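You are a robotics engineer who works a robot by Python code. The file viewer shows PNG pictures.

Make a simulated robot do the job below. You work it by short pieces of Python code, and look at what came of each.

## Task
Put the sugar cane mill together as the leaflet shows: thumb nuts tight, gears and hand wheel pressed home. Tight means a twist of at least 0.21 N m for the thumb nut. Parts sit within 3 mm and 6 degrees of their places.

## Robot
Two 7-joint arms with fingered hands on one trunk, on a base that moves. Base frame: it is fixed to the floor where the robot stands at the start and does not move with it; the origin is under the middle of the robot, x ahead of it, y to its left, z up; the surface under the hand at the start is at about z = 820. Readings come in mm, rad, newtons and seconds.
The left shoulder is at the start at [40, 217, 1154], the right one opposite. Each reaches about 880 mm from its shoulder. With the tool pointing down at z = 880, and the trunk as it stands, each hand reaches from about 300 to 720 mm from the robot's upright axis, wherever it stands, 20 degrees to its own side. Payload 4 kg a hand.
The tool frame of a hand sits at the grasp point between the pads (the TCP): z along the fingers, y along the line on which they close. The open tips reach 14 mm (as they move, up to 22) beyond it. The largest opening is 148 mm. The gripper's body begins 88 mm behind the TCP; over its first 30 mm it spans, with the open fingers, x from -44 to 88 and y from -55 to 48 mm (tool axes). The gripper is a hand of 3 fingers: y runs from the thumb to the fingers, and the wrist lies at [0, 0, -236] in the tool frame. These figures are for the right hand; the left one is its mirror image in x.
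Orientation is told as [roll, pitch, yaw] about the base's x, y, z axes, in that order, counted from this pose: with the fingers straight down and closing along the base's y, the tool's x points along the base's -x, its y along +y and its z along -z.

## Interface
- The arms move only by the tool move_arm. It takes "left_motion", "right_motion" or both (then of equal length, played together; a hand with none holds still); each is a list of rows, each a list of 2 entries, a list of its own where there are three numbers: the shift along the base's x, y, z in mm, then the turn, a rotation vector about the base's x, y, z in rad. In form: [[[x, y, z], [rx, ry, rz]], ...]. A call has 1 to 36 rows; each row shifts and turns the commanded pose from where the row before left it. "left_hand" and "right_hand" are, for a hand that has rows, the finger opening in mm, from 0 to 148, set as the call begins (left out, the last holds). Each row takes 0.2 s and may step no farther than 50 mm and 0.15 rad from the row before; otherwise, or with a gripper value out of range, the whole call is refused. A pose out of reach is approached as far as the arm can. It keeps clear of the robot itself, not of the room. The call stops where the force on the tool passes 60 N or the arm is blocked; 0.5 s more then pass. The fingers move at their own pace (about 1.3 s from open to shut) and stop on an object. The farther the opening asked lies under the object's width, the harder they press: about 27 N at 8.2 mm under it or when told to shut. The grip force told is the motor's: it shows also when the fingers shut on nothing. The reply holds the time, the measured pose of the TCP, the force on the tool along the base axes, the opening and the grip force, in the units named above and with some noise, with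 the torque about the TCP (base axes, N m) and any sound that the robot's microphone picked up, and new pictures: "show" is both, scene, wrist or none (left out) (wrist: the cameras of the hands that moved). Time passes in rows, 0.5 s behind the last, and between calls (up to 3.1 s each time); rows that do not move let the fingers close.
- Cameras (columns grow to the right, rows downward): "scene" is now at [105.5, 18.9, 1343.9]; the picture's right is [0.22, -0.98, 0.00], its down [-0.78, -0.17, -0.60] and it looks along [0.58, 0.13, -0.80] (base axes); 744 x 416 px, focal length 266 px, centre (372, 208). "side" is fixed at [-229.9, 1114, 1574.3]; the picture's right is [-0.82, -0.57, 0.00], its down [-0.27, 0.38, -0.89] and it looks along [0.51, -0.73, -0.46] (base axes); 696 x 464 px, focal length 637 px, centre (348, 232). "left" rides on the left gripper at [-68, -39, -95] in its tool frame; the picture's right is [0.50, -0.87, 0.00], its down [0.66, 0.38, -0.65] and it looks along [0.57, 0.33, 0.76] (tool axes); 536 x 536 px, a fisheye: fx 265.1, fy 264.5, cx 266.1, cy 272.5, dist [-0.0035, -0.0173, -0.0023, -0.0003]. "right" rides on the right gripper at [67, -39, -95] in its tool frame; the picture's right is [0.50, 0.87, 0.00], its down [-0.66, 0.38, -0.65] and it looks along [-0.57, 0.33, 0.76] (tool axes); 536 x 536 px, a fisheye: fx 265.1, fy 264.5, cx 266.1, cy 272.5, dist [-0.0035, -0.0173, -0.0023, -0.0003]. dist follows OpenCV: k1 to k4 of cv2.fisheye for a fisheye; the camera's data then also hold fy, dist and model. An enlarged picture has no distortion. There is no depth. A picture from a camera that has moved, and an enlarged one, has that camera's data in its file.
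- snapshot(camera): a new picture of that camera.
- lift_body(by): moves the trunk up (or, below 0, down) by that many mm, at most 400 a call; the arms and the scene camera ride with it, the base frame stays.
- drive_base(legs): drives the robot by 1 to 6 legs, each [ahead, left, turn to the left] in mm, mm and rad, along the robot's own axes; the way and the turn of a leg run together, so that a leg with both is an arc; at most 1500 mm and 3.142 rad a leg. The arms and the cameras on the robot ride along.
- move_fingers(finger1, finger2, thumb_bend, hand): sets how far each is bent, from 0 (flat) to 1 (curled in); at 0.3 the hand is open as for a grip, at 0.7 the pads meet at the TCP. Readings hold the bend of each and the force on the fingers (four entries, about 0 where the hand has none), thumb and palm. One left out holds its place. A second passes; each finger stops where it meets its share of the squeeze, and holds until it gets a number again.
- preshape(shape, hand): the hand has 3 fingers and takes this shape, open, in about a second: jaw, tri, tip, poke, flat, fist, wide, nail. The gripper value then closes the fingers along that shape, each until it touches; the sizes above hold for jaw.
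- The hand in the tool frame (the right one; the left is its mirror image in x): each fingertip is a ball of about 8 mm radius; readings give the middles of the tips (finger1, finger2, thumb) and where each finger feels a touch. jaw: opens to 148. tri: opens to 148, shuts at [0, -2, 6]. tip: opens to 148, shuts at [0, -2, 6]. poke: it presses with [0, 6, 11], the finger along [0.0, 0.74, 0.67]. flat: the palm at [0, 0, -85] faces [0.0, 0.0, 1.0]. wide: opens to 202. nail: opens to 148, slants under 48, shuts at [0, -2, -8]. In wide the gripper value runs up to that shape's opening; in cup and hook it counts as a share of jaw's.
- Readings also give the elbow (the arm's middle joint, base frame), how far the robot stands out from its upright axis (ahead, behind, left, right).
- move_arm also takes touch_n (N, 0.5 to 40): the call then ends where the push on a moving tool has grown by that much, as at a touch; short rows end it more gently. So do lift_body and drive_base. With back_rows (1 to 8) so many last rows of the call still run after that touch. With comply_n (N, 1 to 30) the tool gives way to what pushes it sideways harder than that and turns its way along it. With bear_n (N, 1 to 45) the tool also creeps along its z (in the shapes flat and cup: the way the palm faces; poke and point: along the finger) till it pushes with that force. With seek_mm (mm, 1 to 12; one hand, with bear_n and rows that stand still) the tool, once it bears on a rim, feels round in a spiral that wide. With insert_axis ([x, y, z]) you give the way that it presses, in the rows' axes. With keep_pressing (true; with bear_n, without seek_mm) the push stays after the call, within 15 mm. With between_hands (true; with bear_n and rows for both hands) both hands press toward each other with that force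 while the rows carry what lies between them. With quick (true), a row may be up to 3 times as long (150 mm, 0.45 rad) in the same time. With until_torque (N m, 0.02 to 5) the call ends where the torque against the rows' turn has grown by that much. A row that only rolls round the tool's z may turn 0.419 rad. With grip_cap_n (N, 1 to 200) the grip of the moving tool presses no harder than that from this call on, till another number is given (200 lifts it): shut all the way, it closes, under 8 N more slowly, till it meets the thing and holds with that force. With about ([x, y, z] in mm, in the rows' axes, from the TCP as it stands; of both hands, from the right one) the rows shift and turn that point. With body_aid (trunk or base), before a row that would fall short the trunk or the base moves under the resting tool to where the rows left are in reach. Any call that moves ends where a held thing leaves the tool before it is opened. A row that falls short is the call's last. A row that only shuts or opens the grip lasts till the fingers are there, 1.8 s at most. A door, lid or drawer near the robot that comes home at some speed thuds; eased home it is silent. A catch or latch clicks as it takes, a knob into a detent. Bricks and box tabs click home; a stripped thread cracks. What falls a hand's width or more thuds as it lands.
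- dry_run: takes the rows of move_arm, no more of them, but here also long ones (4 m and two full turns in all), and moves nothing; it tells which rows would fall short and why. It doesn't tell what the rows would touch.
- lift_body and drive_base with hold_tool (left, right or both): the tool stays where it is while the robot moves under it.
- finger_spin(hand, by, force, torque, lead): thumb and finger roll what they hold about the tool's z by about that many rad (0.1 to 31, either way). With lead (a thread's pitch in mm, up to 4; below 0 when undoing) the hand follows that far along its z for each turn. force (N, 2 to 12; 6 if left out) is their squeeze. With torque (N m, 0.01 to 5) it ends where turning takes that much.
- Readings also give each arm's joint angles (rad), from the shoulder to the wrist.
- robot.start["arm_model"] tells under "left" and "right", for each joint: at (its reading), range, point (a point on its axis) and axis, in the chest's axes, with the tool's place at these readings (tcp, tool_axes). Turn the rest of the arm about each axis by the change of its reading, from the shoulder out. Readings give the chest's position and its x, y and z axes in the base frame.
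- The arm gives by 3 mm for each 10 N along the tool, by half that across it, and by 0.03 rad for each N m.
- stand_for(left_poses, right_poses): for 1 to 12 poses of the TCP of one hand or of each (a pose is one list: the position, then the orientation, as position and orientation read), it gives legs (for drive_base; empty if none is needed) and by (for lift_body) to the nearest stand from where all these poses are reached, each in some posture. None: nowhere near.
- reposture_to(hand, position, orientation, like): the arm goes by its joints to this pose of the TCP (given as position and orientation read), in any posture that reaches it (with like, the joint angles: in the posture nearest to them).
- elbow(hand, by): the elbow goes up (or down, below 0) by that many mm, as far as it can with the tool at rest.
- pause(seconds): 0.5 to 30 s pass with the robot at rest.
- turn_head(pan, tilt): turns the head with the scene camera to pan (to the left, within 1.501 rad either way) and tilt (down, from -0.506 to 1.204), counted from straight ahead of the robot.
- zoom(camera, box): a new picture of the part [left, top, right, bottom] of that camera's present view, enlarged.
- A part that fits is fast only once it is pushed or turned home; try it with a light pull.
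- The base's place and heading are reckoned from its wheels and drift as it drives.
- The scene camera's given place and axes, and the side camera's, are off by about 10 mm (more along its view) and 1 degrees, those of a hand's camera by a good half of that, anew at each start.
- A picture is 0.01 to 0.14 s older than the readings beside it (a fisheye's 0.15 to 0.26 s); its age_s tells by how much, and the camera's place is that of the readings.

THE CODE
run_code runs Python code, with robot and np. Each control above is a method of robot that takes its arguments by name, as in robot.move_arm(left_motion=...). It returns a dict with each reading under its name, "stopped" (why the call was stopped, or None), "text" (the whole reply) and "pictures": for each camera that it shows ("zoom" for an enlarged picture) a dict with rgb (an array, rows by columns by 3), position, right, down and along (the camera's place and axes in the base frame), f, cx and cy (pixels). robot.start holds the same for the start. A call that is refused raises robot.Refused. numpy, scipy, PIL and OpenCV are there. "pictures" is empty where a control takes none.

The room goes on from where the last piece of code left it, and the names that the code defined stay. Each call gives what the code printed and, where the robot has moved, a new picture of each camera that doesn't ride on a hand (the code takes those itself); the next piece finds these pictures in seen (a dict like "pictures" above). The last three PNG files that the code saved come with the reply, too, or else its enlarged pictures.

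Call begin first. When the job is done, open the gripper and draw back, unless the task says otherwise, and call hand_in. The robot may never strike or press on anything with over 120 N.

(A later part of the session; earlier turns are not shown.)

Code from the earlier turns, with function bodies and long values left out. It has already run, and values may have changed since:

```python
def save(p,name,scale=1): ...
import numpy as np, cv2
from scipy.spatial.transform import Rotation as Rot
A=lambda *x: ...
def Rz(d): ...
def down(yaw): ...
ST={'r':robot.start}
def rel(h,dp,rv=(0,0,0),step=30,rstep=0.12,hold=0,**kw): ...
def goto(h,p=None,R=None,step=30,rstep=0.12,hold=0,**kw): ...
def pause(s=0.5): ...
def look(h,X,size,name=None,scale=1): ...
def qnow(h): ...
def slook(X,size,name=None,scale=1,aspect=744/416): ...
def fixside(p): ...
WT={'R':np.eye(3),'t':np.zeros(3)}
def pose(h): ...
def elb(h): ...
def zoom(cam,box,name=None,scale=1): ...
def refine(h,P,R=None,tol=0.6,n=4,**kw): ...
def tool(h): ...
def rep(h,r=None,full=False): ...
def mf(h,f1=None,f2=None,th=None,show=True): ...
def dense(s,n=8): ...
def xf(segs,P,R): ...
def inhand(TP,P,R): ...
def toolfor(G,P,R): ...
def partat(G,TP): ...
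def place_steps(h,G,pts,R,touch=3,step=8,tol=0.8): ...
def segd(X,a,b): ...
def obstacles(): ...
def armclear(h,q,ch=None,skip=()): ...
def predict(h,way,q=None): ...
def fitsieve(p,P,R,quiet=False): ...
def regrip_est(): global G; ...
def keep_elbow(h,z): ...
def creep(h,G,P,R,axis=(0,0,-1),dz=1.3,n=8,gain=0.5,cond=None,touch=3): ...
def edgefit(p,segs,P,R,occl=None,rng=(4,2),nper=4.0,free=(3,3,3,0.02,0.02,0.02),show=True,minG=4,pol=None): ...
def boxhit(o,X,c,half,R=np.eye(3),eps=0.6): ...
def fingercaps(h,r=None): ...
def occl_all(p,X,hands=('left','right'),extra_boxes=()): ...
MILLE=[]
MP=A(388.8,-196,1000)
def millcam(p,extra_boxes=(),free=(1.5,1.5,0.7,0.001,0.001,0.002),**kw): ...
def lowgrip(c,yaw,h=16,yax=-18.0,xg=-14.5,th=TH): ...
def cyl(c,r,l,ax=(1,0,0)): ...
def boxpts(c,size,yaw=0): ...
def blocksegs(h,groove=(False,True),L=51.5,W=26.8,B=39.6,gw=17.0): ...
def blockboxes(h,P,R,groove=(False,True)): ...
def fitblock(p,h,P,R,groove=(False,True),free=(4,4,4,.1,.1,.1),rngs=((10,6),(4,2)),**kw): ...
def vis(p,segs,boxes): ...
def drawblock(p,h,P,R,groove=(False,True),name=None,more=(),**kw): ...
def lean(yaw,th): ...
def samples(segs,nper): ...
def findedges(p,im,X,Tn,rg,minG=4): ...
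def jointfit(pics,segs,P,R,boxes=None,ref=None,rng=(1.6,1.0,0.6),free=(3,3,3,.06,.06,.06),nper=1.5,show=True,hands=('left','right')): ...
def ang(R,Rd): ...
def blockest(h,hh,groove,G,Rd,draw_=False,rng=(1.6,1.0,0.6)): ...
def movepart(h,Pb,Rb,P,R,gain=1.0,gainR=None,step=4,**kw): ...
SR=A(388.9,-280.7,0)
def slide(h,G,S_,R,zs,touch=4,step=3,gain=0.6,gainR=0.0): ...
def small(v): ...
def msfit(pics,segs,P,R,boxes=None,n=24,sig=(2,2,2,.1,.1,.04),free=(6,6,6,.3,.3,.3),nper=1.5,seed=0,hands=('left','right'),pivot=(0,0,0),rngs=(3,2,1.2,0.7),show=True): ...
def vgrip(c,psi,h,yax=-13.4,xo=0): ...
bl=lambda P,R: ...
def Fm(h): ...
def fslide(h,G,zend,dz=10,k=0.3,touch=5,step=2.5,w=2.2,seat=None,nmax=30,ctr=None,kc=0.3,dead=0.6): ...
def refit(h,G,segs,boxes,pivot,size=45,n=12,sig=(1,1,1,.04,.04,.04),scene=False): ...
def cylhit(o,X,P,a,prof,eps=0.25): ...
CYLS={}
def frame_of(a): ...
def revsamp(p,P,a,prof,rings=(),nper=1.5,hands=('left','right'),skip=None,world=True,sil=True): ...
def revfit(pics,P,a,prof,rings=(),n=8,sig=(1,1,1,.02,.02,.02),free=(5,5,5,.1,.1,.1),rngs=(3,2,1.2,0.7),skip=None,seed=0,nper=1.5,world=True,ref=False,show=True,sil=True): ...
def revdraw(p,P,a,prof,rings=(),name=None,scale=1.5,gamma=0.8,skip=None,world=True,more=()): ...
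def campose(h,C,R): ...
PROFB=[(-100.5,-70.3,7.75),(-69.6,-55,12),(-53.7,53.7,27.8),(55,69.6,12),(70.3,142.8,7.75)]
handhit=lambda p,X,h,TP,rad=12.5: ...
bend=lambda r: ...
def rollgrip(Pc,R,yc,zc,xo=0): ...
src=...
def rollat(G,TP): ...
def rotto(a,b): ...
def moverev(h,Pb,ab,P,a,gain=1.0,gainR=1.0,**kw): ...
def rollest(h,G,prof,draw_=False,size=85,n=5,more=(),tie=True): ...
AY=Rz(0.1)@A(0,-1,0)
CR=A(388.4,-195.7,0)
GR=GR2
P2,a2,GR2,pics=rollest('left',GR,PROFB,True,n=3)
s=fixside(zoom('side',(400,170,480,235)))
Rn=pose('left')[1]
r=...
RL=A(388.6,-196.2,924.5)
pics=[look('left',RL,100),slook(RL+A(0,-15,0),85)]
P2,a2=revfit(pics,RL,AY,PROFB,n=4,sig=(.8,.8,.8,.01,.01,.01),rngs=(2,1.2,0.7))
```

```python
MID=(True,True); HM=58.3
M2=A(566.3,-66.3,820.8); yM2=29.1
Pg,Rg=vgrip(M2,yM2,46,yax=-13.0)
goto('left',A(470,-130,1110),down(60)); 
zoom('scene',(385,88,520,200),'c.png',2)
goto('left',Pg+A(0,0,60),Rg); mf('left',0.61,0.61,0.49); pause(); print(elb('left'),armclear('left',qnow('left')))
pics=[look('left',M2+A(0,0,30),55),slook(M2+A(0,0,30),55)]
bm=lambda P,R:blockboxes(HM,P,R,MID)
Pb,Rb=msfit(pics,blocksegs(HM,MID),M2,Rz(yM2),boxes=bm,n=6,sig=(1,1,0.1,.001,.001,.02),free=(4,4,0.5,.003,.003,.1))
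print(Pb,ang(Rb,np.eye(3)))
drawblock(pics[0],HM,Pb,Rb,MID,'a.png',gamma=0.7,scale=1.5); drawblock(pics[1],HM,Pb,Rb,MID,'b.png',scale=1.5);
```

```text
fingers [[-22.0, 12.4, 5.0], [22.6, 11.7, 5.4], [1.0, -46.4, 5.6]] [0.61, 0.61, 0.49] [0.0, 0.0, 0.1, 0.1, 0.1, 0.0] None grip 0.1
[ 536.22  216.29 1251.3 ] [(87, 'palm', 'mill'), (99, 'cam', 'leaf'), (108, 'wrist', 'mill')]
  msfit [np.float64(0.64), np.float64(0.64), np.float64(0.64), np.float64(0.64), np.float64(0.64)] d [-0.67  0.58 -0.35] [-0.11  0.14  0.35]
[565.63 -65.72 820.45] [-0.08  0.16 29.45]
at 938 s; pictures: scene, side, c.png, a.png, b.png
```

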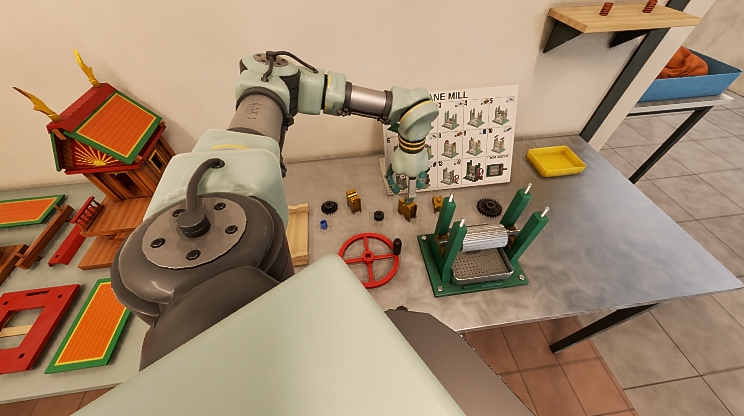

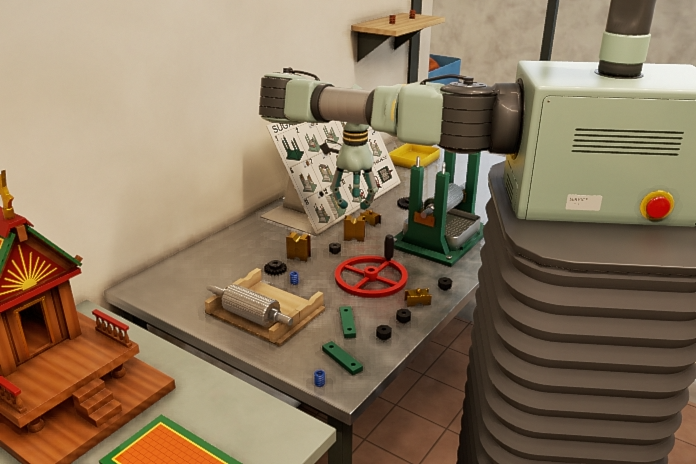

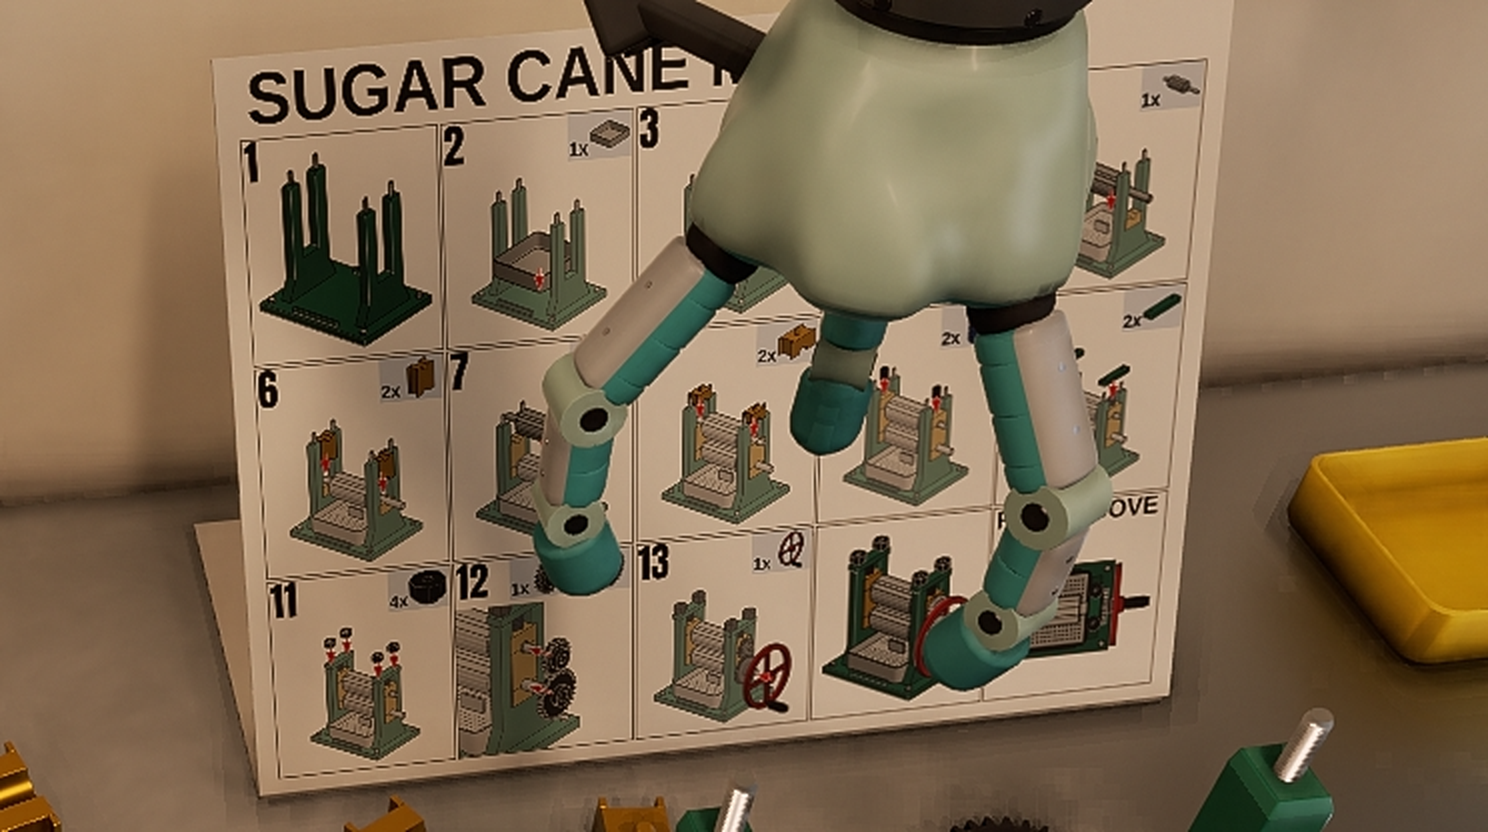

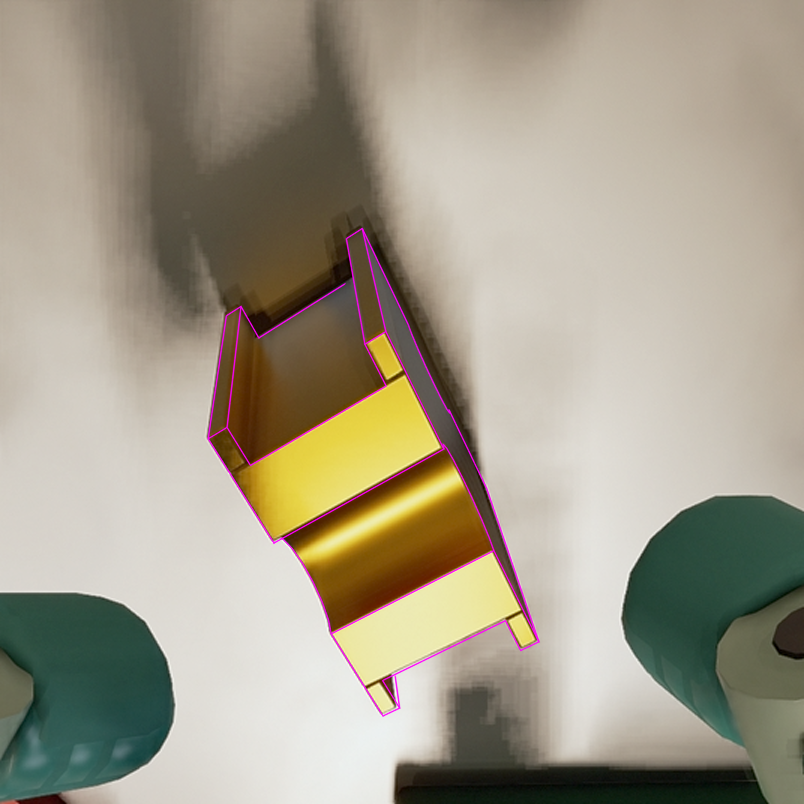

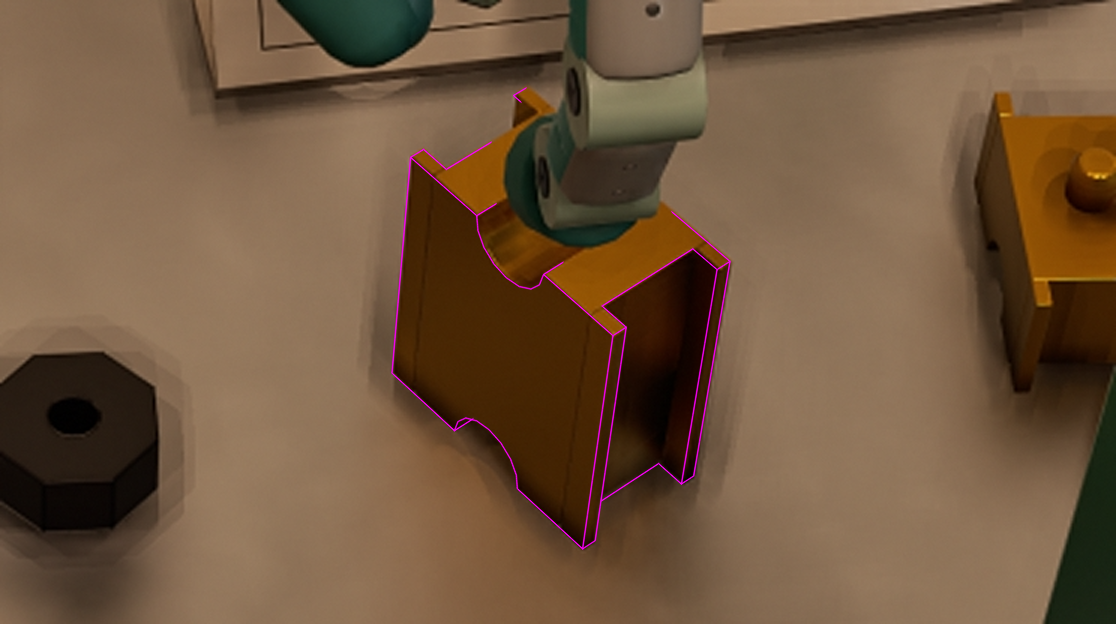

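```python
M2=A(565.6,-65.7,820.6); yM2=29.45
Pg,Rg=vgrip(M2,yM2,46,yax=-13.0)
goto('left',Pg+A(0,0,26),Rg,step=15); refine('left',Pg+A(0,0,24),Rg,n=2)
r=goto('left',Pg,Rg,step=5,touch_n=2.5); refine('left',Pg,Rg); rep('left'); print(inhand(tool('left'),M2,Rz(yM2))[0])
mf('left',0.645,0.645,0.535)
mf('left',0.655,0.655,0.57)
mf('left',0.665,0.665,0.59); pause(); rep('left',full=True)
```

```text
refine 1 [-0.71  0.18 -1.53] [-0.3  -0.1   0.11]
   refine 3 [ 1.57 -0.38 -0.2 ] [0.16 0.16 0.22]
left pos [557.7 -54.8 872.9] z [0.002, -0.003, -1.0] x [-0.87 -0.49 -0.  ] F [-0.13, -0.03, -0.27] T [0.0, 0.02, -0.03] gap 48.3 grip 0.1 stop: None
[ -1.2  -13.87  52.26]
  fingers [[-17.1, 9.8, 5.8], [17.2, 9.8, 6.1], [0.1, -39.0, 6.4]] [0.64, 0.64, 0.53] [0.0, 0.0, 0.0, 0.0, 0.0, 0.0] None grip 0.1
  fingers [[-15.7, 9.0, 5.5], [14.6, 9.1, 6.1], [-1.0, -32.9, 6.5]] [0.65, 0.65, 0.56] [0.0, 0.0, 0.1, 0.0, 1.3, 0.0] [None, None, [0.1, -27.2, 6.1]] grip 0.6
  fingers [[-13.4, 1.1, 4.2], [12.5, 1.1, 3.9], [0.0, -36.8, 5.4]] [0.69, 0.69, 0.53] [5.7, 5.5, 0.0, 0.0, 10.8, 0.0] [[-12.5, -5.4, 6.2], [12.9, -5.5, 6.6], [0.3, -31.6, 6.1]] grip 11.0
left pos [558.1 -54.8 871. ] z [-0.005, 0.009, -1.0] x [-0.87 -0.49 -0.  ] F [-0.05, 0.5, 0.13] T [0.06, 0.01, 0.03] gap 25.4 grip 11.0 stop: None
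   tips [[-13.4, 1.1, 4.2], [12.5, 1.1, 3.9], [0.0, -36.8, 5.4]] ff [5.6, 5.5, 10.9, 0.1] bend [0.69, 0.69, 0.53] touch [[-12.6, -5.0, 4.9], [12.0, -5.0, 5.1], [0.7, -32.7, 5.6]] 
   q [1.307, 1.103, -1.74, 1.613, -2.11, 1.395, 0.141] elb [ 534.  203. 1222.]
at 952 s; pictures: scene, side
```

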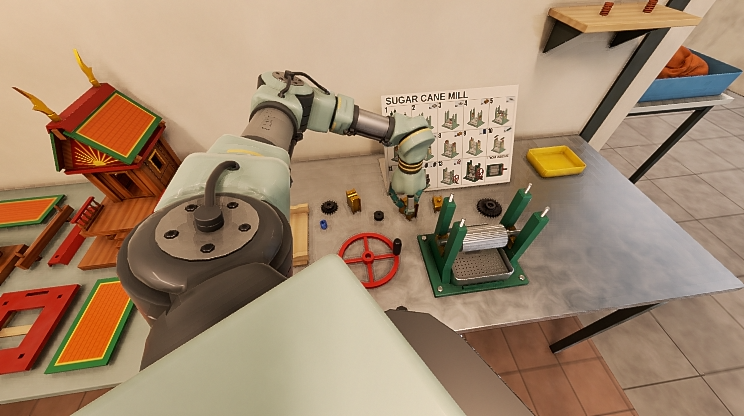

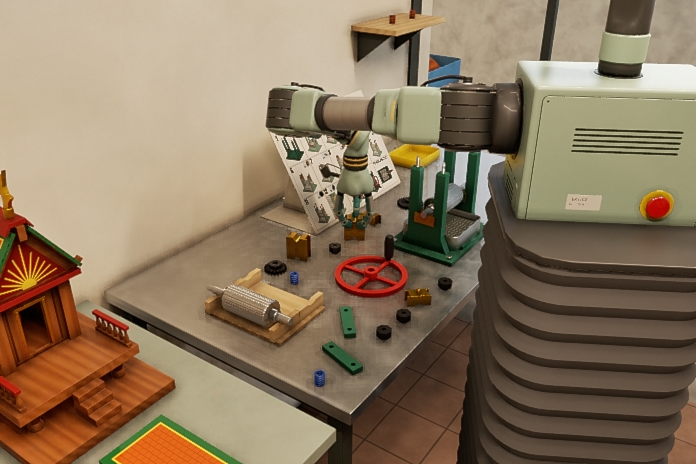

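```python
mf('left',th=0.60); pause(); rep('left')
r=rel('left',(0,0,12),step=3); pause(1); rep('left',full=True)
G=inhand(tool('left'),M2+A(0,0,12)+Rg[:,1]*-4,Rz(yM2))
Pb,Rb,G,pics=refit('left',G,blocksegs(HM,MID),bm,(0,0,46),size=55,n=24,sig=(1,1,2,.08,.08,.03),scene=True)
print(Pb,ang(Rb,Rz(yM2)),G[0])
drawblock(pics[0],HM,Pb,Rb,MID,'a.png',gamma=0.7,scale=1.5); drawblock(pics[1],HM,Pb,Rb,MID,'b.png',scale=1.5);
```

```text
fingers [[-13.8, 4.4, 4.7], [14.7, 4.1, 5.3], [-0.1, -35.3, 10.1]] [0.67, 0.67, 0.6] [7.4, 8.5, 0.0, 0.1, 12.0, 0.1] [[-15.7, -1.6, 11.9], [13.7, -1.8, 12.3], [-0.8, -29.7, 9.4]] grip 14.1
left pos [557.4 -54.3 875. ] z [-0.004, 0.007, -1.0] x [-0.87 -0.49  0.  ] F [-1.35, 2.11, 3.73] T [0.0, 0.02, -0.02] gap 26.4 grip 14.2 stop: None
left pos [557.4 -54.5 884.7] z [-0.0, 0.002, -1.0] x [-0.87 -0.49 -0.  ] F [-0.15, 0.01, -5.28] T [0.06, 0.03, 0.03] gap 24.9 grip 12.0 stop: None
   tips [[-10.9, 0.9, 3.6], [8.5, 1.2, 4.2], [0.8, -36.6, 9.7]] ff [5.4, 6.3, 12.4, 0.0] bend [0.7, 0.7, 0.59] touch [[-10.1, -3.6, 8.4], [10.1, -3.8, 8.5], [0.6, -31.6, 9.3]] 
   q [1.333, 1.121, -1.737, 1.642, -2.119, 1.421, 0.141] elb [ 537.  208. 1224.]
  msfit [np.float64(0.6), np.float64(0.59), np.float64(0.59), np.float64(0.59), np.float64(0.59)] d [-0.29 -0.47 -3.17] [4.44 3.12 0.08]
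[564.77 -66.1  829.64] [4.44 3.12 0.08] [ -0.53 -13.94  55.24]
at 957 s; pictures: scene, side, a.png, b.png
```

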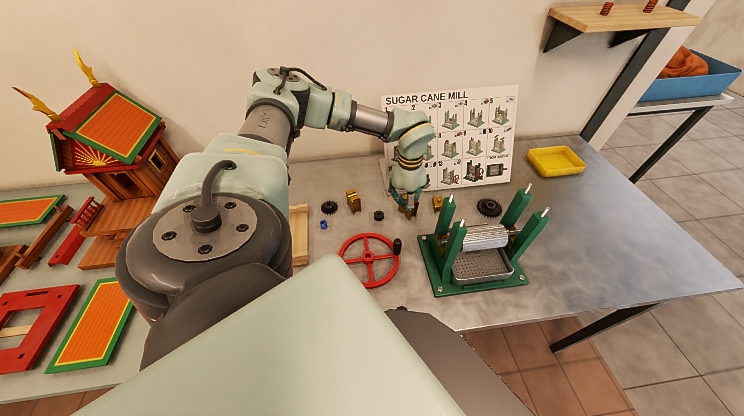

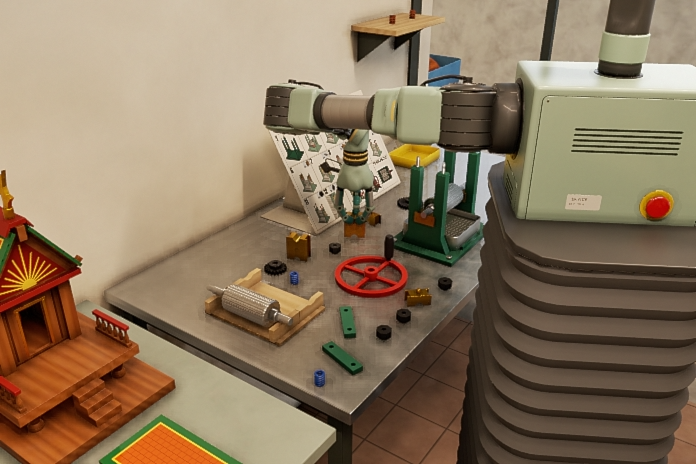

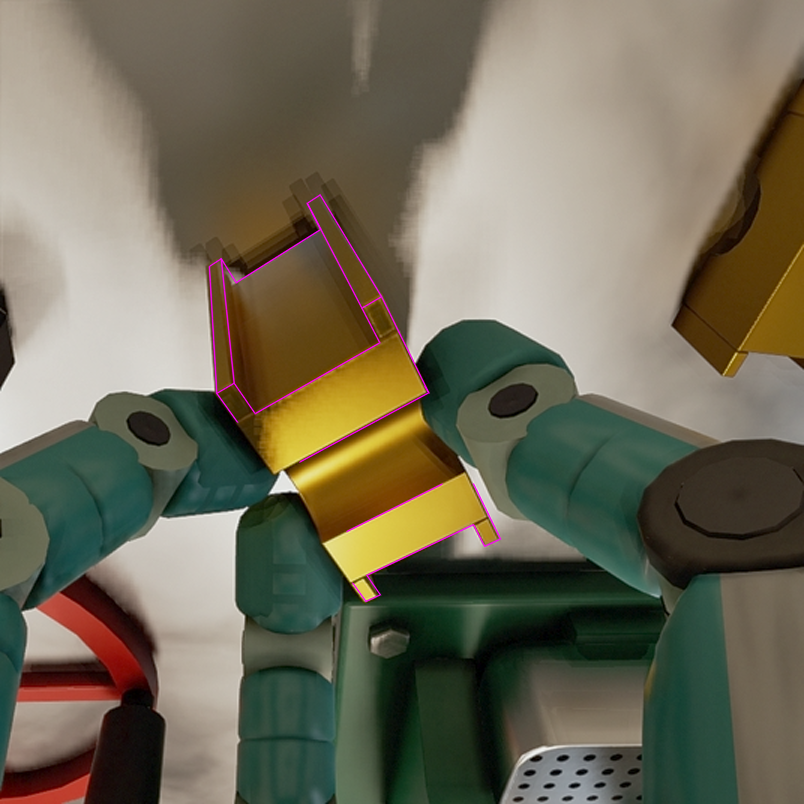

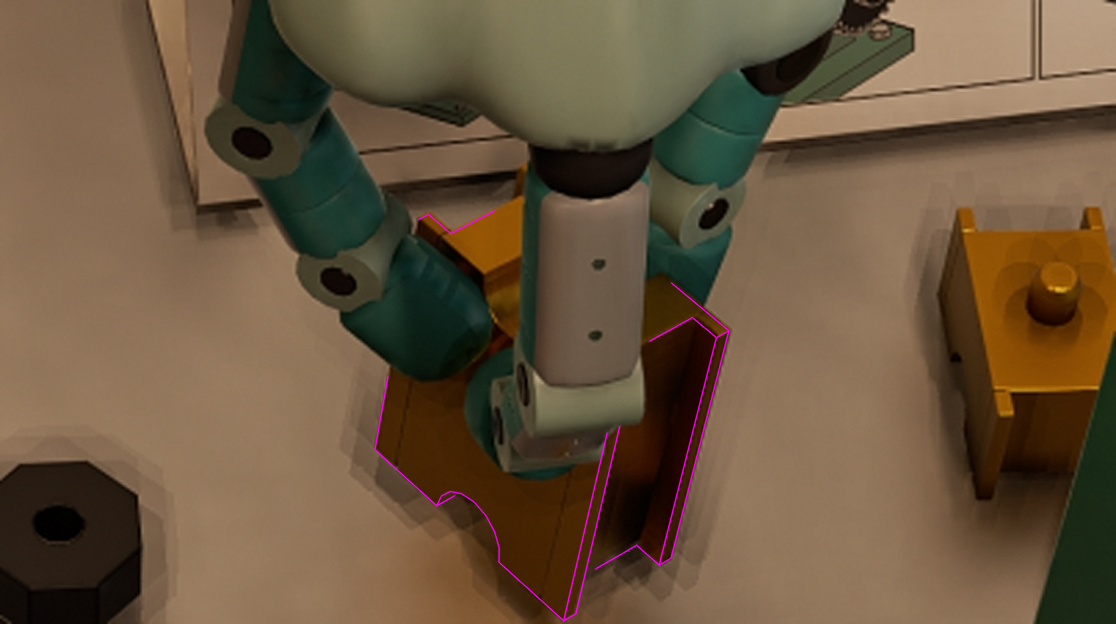

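```python
mf('left',th=0.72); pause(1); rep('left',full=True)
rel('left',(0,0,12),step=12); rel('left',(0,0,-10),step=10); pause(1); rep('left',full=True)
Pb,Rb,G2,pics=refit('left',G,blocksegs(HM,MID),bm,(0,0,46),size=55,n=24,sig=(1,2,1,.08,.08,.03),scene=True)
print(Pb,ang(Rb,Rz(yM2)),G[0],G2[0]); G=G2
drawblock(pics[0],HM,Pb,Rb,MID,'a.png',gamma=0.7,scale=1.5); drawblock(pics[1],HM,Pb,Rb,MID,'b.png',scale=1.5);
```

```text
fingers [[-10.0, 3.1, 3.5], [9.9, 2.7, 4.5], [0.2, -4.0, 5.4]] [0.7, 0.69, 0.7] [0.0, 0.0, 0.0, 0.0, 0.1, 0.0] None grip 0.0
left pos [556.8 -55.1 886. ] z [0.002, 0.002, -1.0] x [-0.87 -0.49 -0.  ] F [-0.32, 1.13, 1.45] T [0.03, -0.02, 0.0] gap 0.1 grip 0.9 stop: None
   tips [[-14.0, 8.3, 6.1], [13.1, 8.4, 5.8], [0.7, 5.8, -0.1]] ff [1.5, 0.0, 0.0, 0.0] bend [0.66, 0.66, 0.84] touch [[-12.9, 2.2, 6.0], None, None] 
   q [1.332, 1.121, -1.735, 1.644, -2.119, 1.419, 0.143] elb [ 534.  207. 1228.]
left pos [555.6 -55.6 895. ] z [0.004, 0.001, -1.0] x [-0.87 -0.49 -0.  ] F [-0.66, 4.32, 17.52] T [0.17, 0.04, -0.01] gap 0.0 grip 10.0 stop: None
   tips [[-11.9, 8.2, 6.7], [12.8, 8.7, 7.6], [0.7, 5.8, -0.1]] ff [10.9, 8.6, 0.0, 0.0] bend [0.66, 0.66, 0.86] touch [[-13.0, 5.1, 14.8], [12.6, 5.7, 14.9], None] 
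   q [1.358, 1.117, -1.752, 1.642, -2.11, 1.428, 0.14] elb [ 534.  205. 1234.]
  msfit [np.float64(0.3), np.float64(0.29), np.float64(0.28), np.float64(0.28), np.float64(0.28)] d [0.19 2.71 0.04] [ 2.44 -5.67 -0.96]
[568.72 -62.35 840.73] [ 6.76 -2.84 -0.49] [ -0.53 -13.94  55.24] [ -6.99 -12.23  55.02]
at 962 s; pictures: scene, side, a.png, b.png
```

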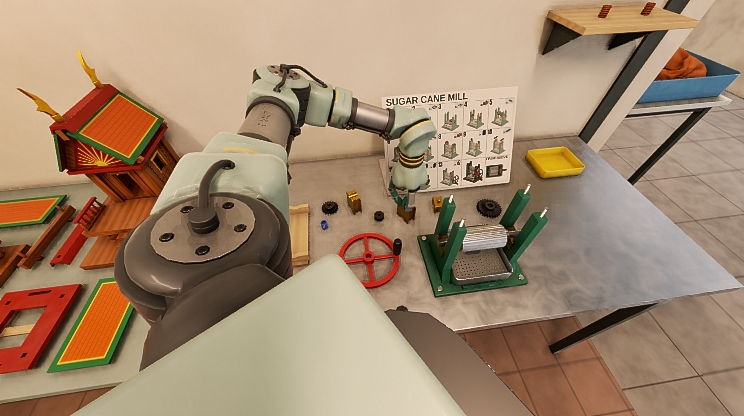

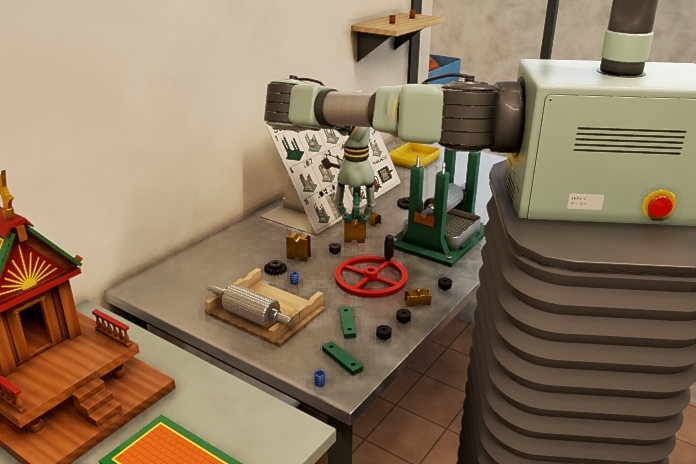

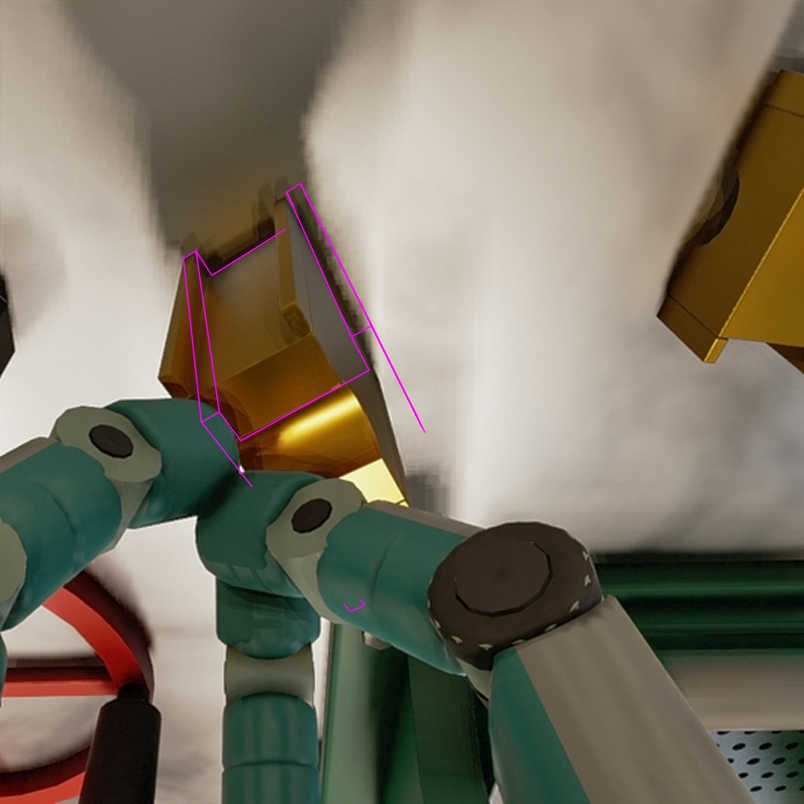

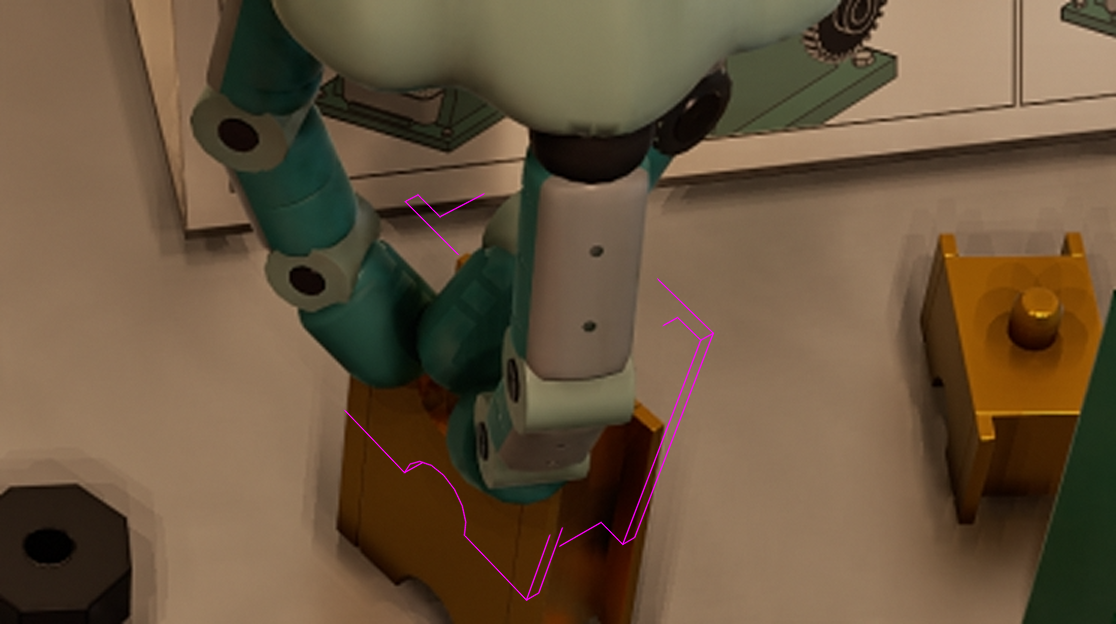

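```python
rel('left',(0,0,12),step=3); pause(); rep('left'); rel('left',(0,0,35),step=8)
mf('left',0.61,0.61,0.49); pause(1)
pics=[look('left',M2+A(0,0,30),55),slook(M2+A(0,0,30),55)]
Pb,Rb=msfit(pics,blocksegs(HM,MID),M2+A(-2,3,0),Rz(yM2),boxes=bm,n=30,sig=(4,4,0.1,.001,.001,.08),free=(10,10,0.5,.003,.003,.3))
print(Pb,ang(Rb,np.eye(3)))
drawblock(pics[0],HM,Pb,Rb,MID,'a.png',gamma=0.7,scale=1.5); drawblock(pics[1],HM,Pb,Rb,MID,'b.png',scale=1.5);
```

```text
>> stopped in row 4 (left hand): the held thing left the tool; the commanded pose is now the measured one
left pos [557.2 -53.1 895.6] z [-0.0, 0.002, -1.0] x [-0.87 -0.49 -0.  ] F [-0.28, 0.03, 0.23] T [-0.01, 0.01, 0.01] gap 0.4 grip 0.0 stop: None
  fingers [[-21.2, 12.1, 5.8], [20.7, 12.0, 6.1], [0.9, -46.0, 5.5]] [0.61, 0.61, 0.5] [0.0, 0.1, 0.0, 0.0, 0.0, 0.0] None grip 0.1
  msfit [np.float64(0.74), np.float64(0.74), np.float64(0.74), np.float64(0.74), np.float64(0.73)] d [-2.97  1.83 -0.43] [ 0.02  0.02 -0.34]
[560.63 -60.87 820.17] [ 0.03  0.01 29.11]
at 968 s; pictures: scene, side, a.png, b.png
```

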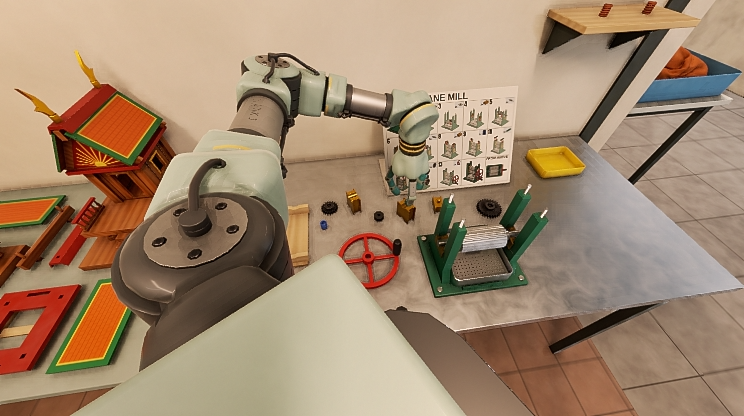

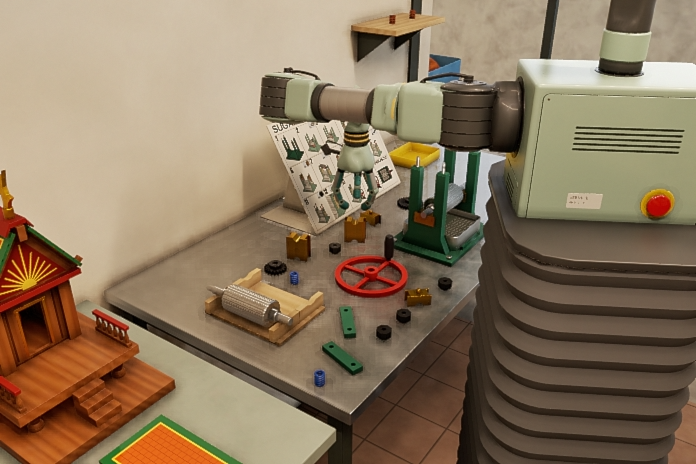

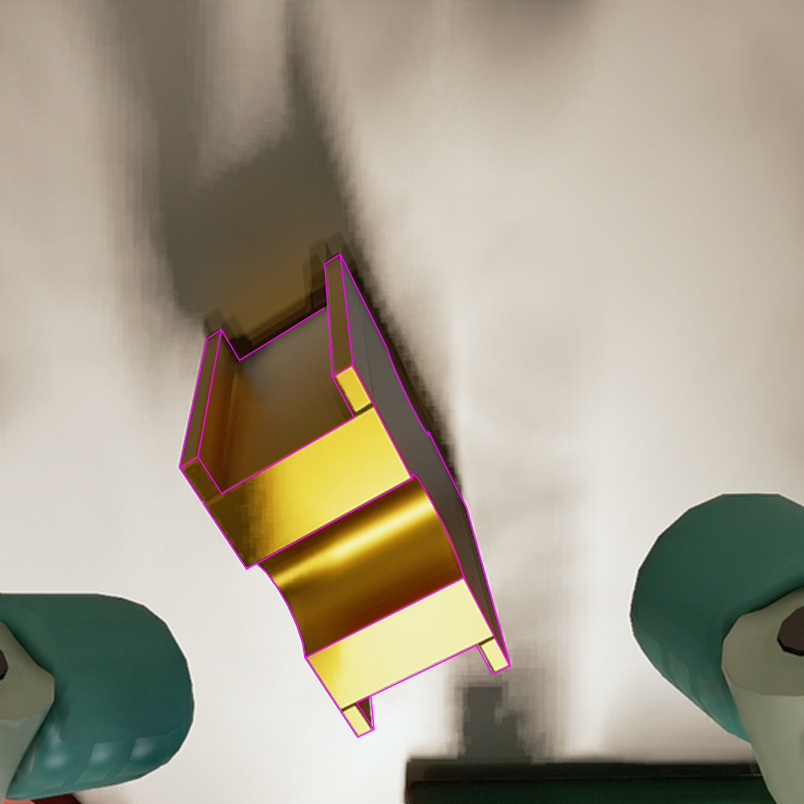

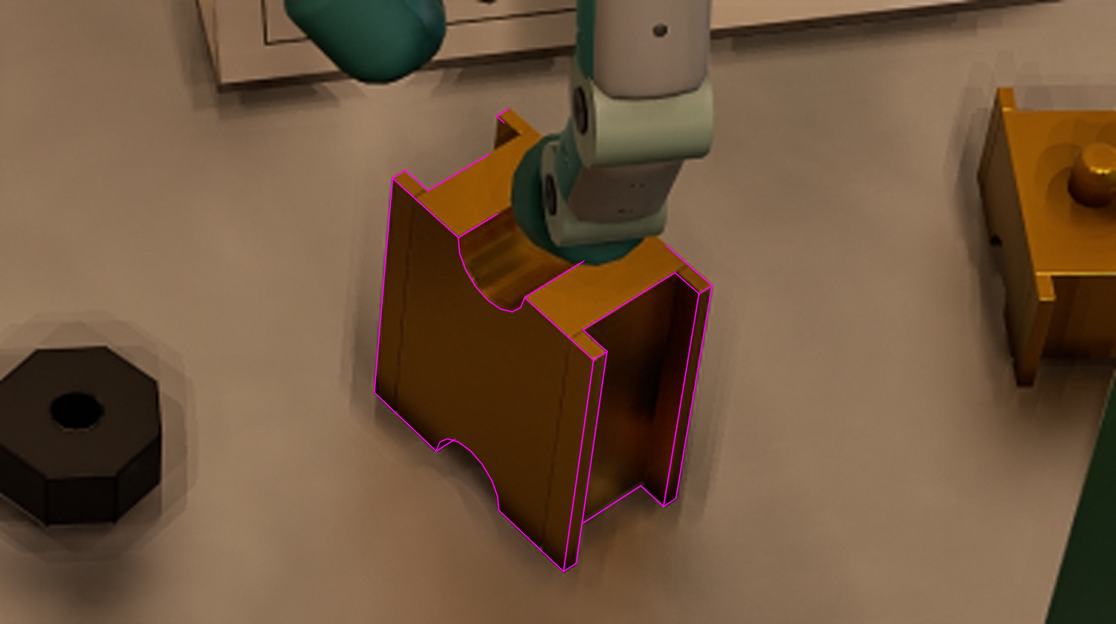

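```python
def pickmid(c,yaw,h=38):
    Pg,Rg=vgrip(c,yaw,h,yax=-13.0)
    goto('left',Pg+A(0,0,34),Rg,step=15); refine('left',Pg+A(0,0,32),Rg,n=2)
    r=goto('left',Pg,Rg,step=5,touch_n=2.5); refine('left',Pg,Rg); print(inhand(tool('left'),c,Rz(yaw))[0])
    if r['stopped']: return
    mf('left',0.65,0.65,0.535)
    mf('left',th=0.72); pause(); rep('left',full=True)
    r=rel('left',(0,0,10),step=3); pause(1); rep('left',full=True)
    G=inhand(tool('left'),c+A(0,0,7),Rz(yaw))
    Pb,Rb,G,pics=refit('left',G,blocksegs(HM,MID),bm,(0,0,h),size=55,n=24,sig=(1.5,1.5,2,.08,.08,.03),scene=True)
    print(Pb,ang(Rb,Rz(yaw)),G[0])
    drawblock(pics[0],HM,Pb,Rb,MID,'a.png',gamma=0.7,scale=1.5); drawblock(pics[1],HM,Pb,Rb,MID,'b.png',scale=1.5)
    return G
M2=A(560.6,-60.9,820.4); yM2=29.1
G=pickmid(M2,yM2)
```

```text
refine 1 [ 0.36 -0.35  0.08] [ 0.32 -0.03  0.42]
   refine 3 [ 0.77 -1.16 -1.02] [ 0.14 -0.11  0.38]
[  0.31 -14.49  44.98]
  fingers [[-15.2, 8.8, 6.0], [15.1, 9.5, 6.1], [-0.6, -38.8, 5.9]] [0.65, 0.65, 0.54] [0.0, 0.1, 0.0, 0.0, 0.0, 0.0] None grip 0.0
  fingers [[-14.1, 11.9, 6.2], [16.6, 10.5, 5.5], [0.4, -26.8, 11.9]] [0.64, 0.64, 0.66] [7.9, 8.2, 0.1, 0.1, 16.8, 0.0] [[-14.7, 5.4, 5.4], [16.0, 5.8, 5.9], [0.3, -21.0, 10.6]] grip 16.1
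left pos [553.9 -48.5 866.6] z [0.008, 0.001, -1.0] x [-0.87 -0.49 -0.01] F [0.01, 0.08, 4.0] T [-0.14, -0.05, 0.0] gap 25.5 grip 16.8 stop: None
   tips [[-14.6, 10.2, 6.0], [15.6, 10.9, 6.0], [0.1, -26.4, 12.4]] ff [7.8, 8.5, 16.6, 0.0] bend [0.64, 0.64, 0.66] touch [[-14.6, 5.5, 6.2], [14.5, 5.3, 5.8], [-0.1, -22.2, 12.6]] 
   q [1.281, 1.114, -1.738, 1.641, -2.138, 1.365, 0.182] elb [ 537.  207. 1220.]
left pos [552.7 -49.6 875.1] z [0.006, 0.009, -1.0] x [-0.87 -0.49 -0.01] F [-0.04, 0.04, -5.15] T [0.09, 0.01, -0.05] gap 26.0 grip 15.9 stop: None
   tips [[-14.6, 10.2, 6.0], [16.3, 9.1, 6.3], [0.0, -28.1, 12.0]] ff [7.2, 7.6, 15.3, 0.1] bend [0.65, 0.65, 0.66] touch [[-15.0, 4.2, 8.1], [15.9, 3.5, 8.0], [0.2, -23.1, 12.5]] 
   q [1.302, 1.121, -1.737, 1.655, -2.138, 1.396, 0.173] elb [ 533.  208. 1224.]
  msfit [np.float64(0.59), np.float64(0.59), np.float64(0.59), np.float64(0.59), np.float64(0.59)] d [-3.01  3.01  1.2 ] [4.98 3.08 1.3 ]
[555.51 -54.62 828.8 ] [4.98 3.08 1.3 ] [ 0.91 -5.85 46.43]
at 983 s; pictures: scene, side, a.png, b.png
```

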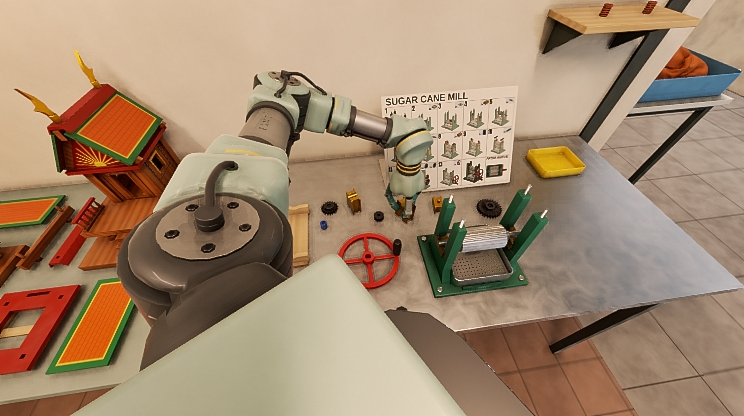

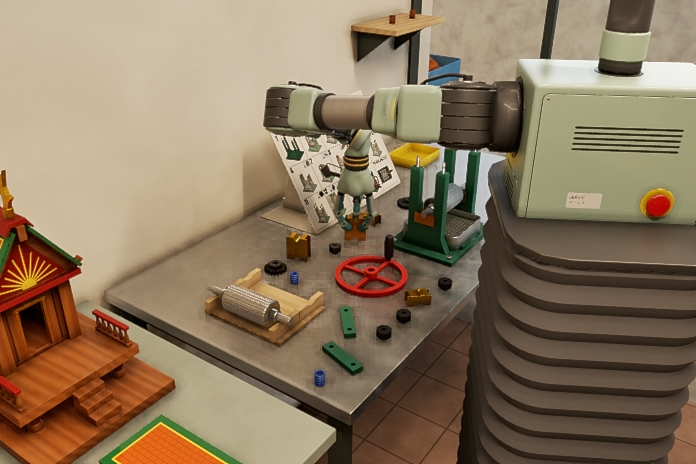

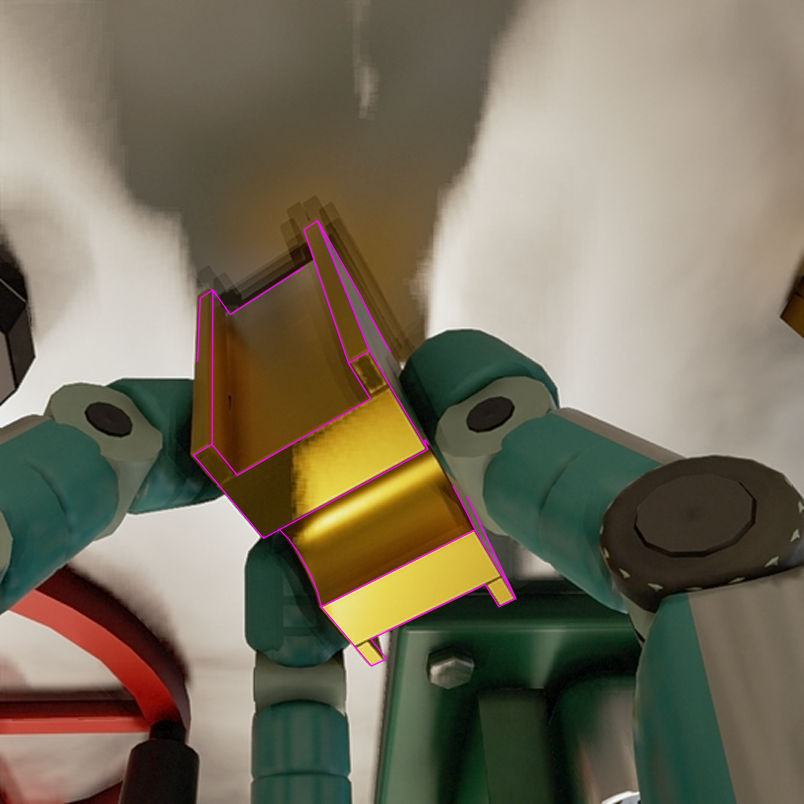

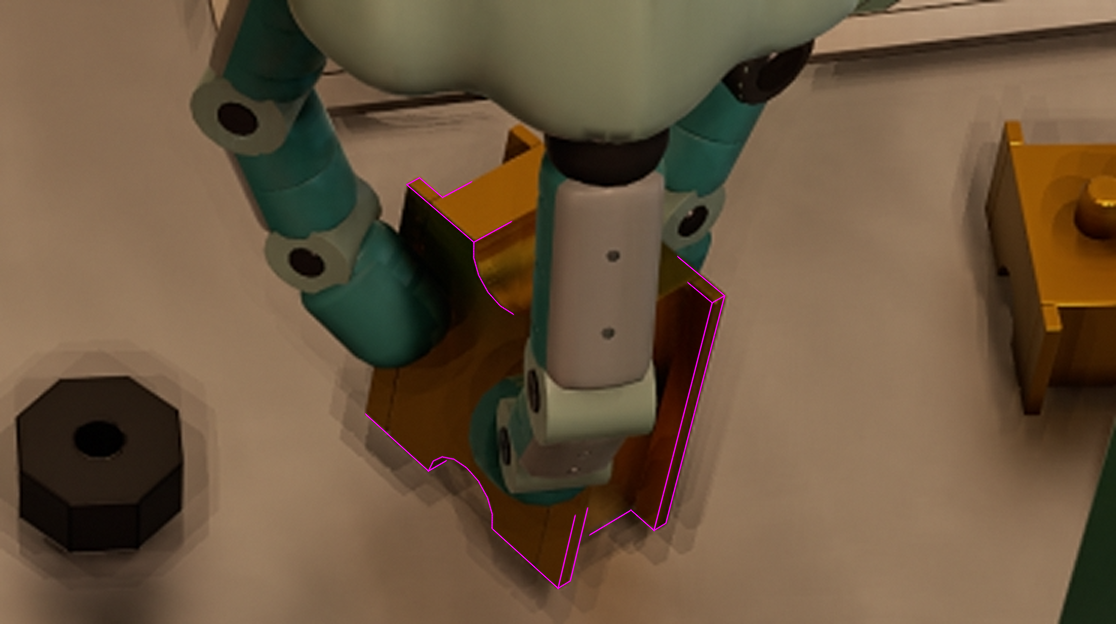

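```python
Rb0=Rz(0.1)
def toslot(G,S_,hh,groove,via=None,z0=1082):
    Pq,Rq=partat(G,pose('left'))
    rel('left',(0,0,z0+5-Pq[2]),step=18); rep('left')
    Pt,Rt=toolfor(G,S_+A(0,0,z0),Rb0)
    goto('left',Pt,Rt,step=18,rstep=0.07); pause(); rep('left'); print(elb('left'),armclear('left',qnow('left')))
    Pb,Rb,G2,pics=refit('left',G,blocksegs(hh,groove),lambda P,R:blockboxes(hh,P,R,groove),(0,0,hh*0.6),size=55,n=9,scene=True); print(Pb,ang(Rb,Rb0),G[0],G2[0])
    G=G2
    movepart('left',Pb,Rb,S_+A(0,0,1060),Rb0,step=5,touch_n=4)
    Pb,Rb,G,out=blockest('left',hh,groove,G,Rb0,False)
    movepart('left',Pb,Rb,S_+A(0,0,1040),Rb0,gain=0.8,step=4,touch_n=3)
    Pb,Rb,G,out=blockest('left',hh,groove,G,Rb0,True); rep('left')
    return Pb,Rb,G
Pb,Rb,G=toslot(G,SR,HM,MID)
Pt,Rt=toolfor(G,SR+A(0,0,925.4),Rb0); print(Pt); predict('left',[(Pt,Rt)]);
```

```text
left pos [ 554.1  -50.2 1133.9] z [0.006, 0.009, -1.0] x [-0.87 -0.49 -0.01] F [-0.3, 0.8, -4.9] T [0.03, 0.0, -0.01] gap 26.0 grip 14.5 stop: None
left pos [ 389.2 -271.3 1126.9] z [0.013, -0.105, -0.994] x [-1.    0.02 -0.01] F [0.36, -0.25, -5.45] T [0.01, 0.02, -0.01] gap 26.0 grip 14.7 stop: None
[ 481.96   15.58 1336.  ] [(155, 'palm', 'mill'), (159, 'cam', 'mill'), (208, 'wrist', 'mill')]
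  msfit [np.float64(0.63), np.float64(0.63), np.float64(0.63), np.float64(0.63), np.float64(0.63)] d [ 0.25 -0.07 -0.41] [0.62 0.   0.18]
[ 388.94 -281.26 1080.52] [ 0.25 -0.    0.01] [ 0.91 -5.85 46.43] [ 0.67 -5.5  46.81]
  joint [ 389.1  -278.72 1059.35] d [-0.76  1.32  0.71] [-0.08 -0.24 -0.24] cams {'left': [-1.3, 1.5, 0.4], 'scene': [0.5, -0.2, -0.6]} n [(325, 'P'), (167, 'M'), (240, 'P'), (169, 'M'), (233, 'P'), (98, 'M')]
  block [ 389.1  -278.72 1059.35] tilt [ 0.06 -0.18 -0.19]
  joint [ 388.18 -280.02 1040.51] d [-0.97  1.06  0.17] [0.01 0.2  0.11] cams {'left': [-0.7, 1.1, 0.1], 'scene': [0.5, -0.2, -0.6]} n [(331, 'P'), (147, 'M'), (280, 'P'), (151, 'M'), (231, 'P'), (130, 'M')]
  block [ 388.18 -280.02 1040.51] tilt [ 0.08 -0.03 -0.18]
left pos [ 388.3 -270.1 1086.5] z [0.012, -0.106, -0.994] x [-1.    0.02 -0.01] F [-0.15, 0.17, -4.88] T [0.02, 0.01, 0.0] gap 26.0 grip 15.1 stop: None
[ 388.54 -270.23  971.07]
   -> [ 389. -270.  971.] q [ 1.44  0.58 -1.61  1.56 -2.23  1.64 -0.03] elb [ 483.   15. 1239.] err 0.000 (3, 'cam', 'mill')
at 996 s; pictures: scene, side, a.png, b.png
```

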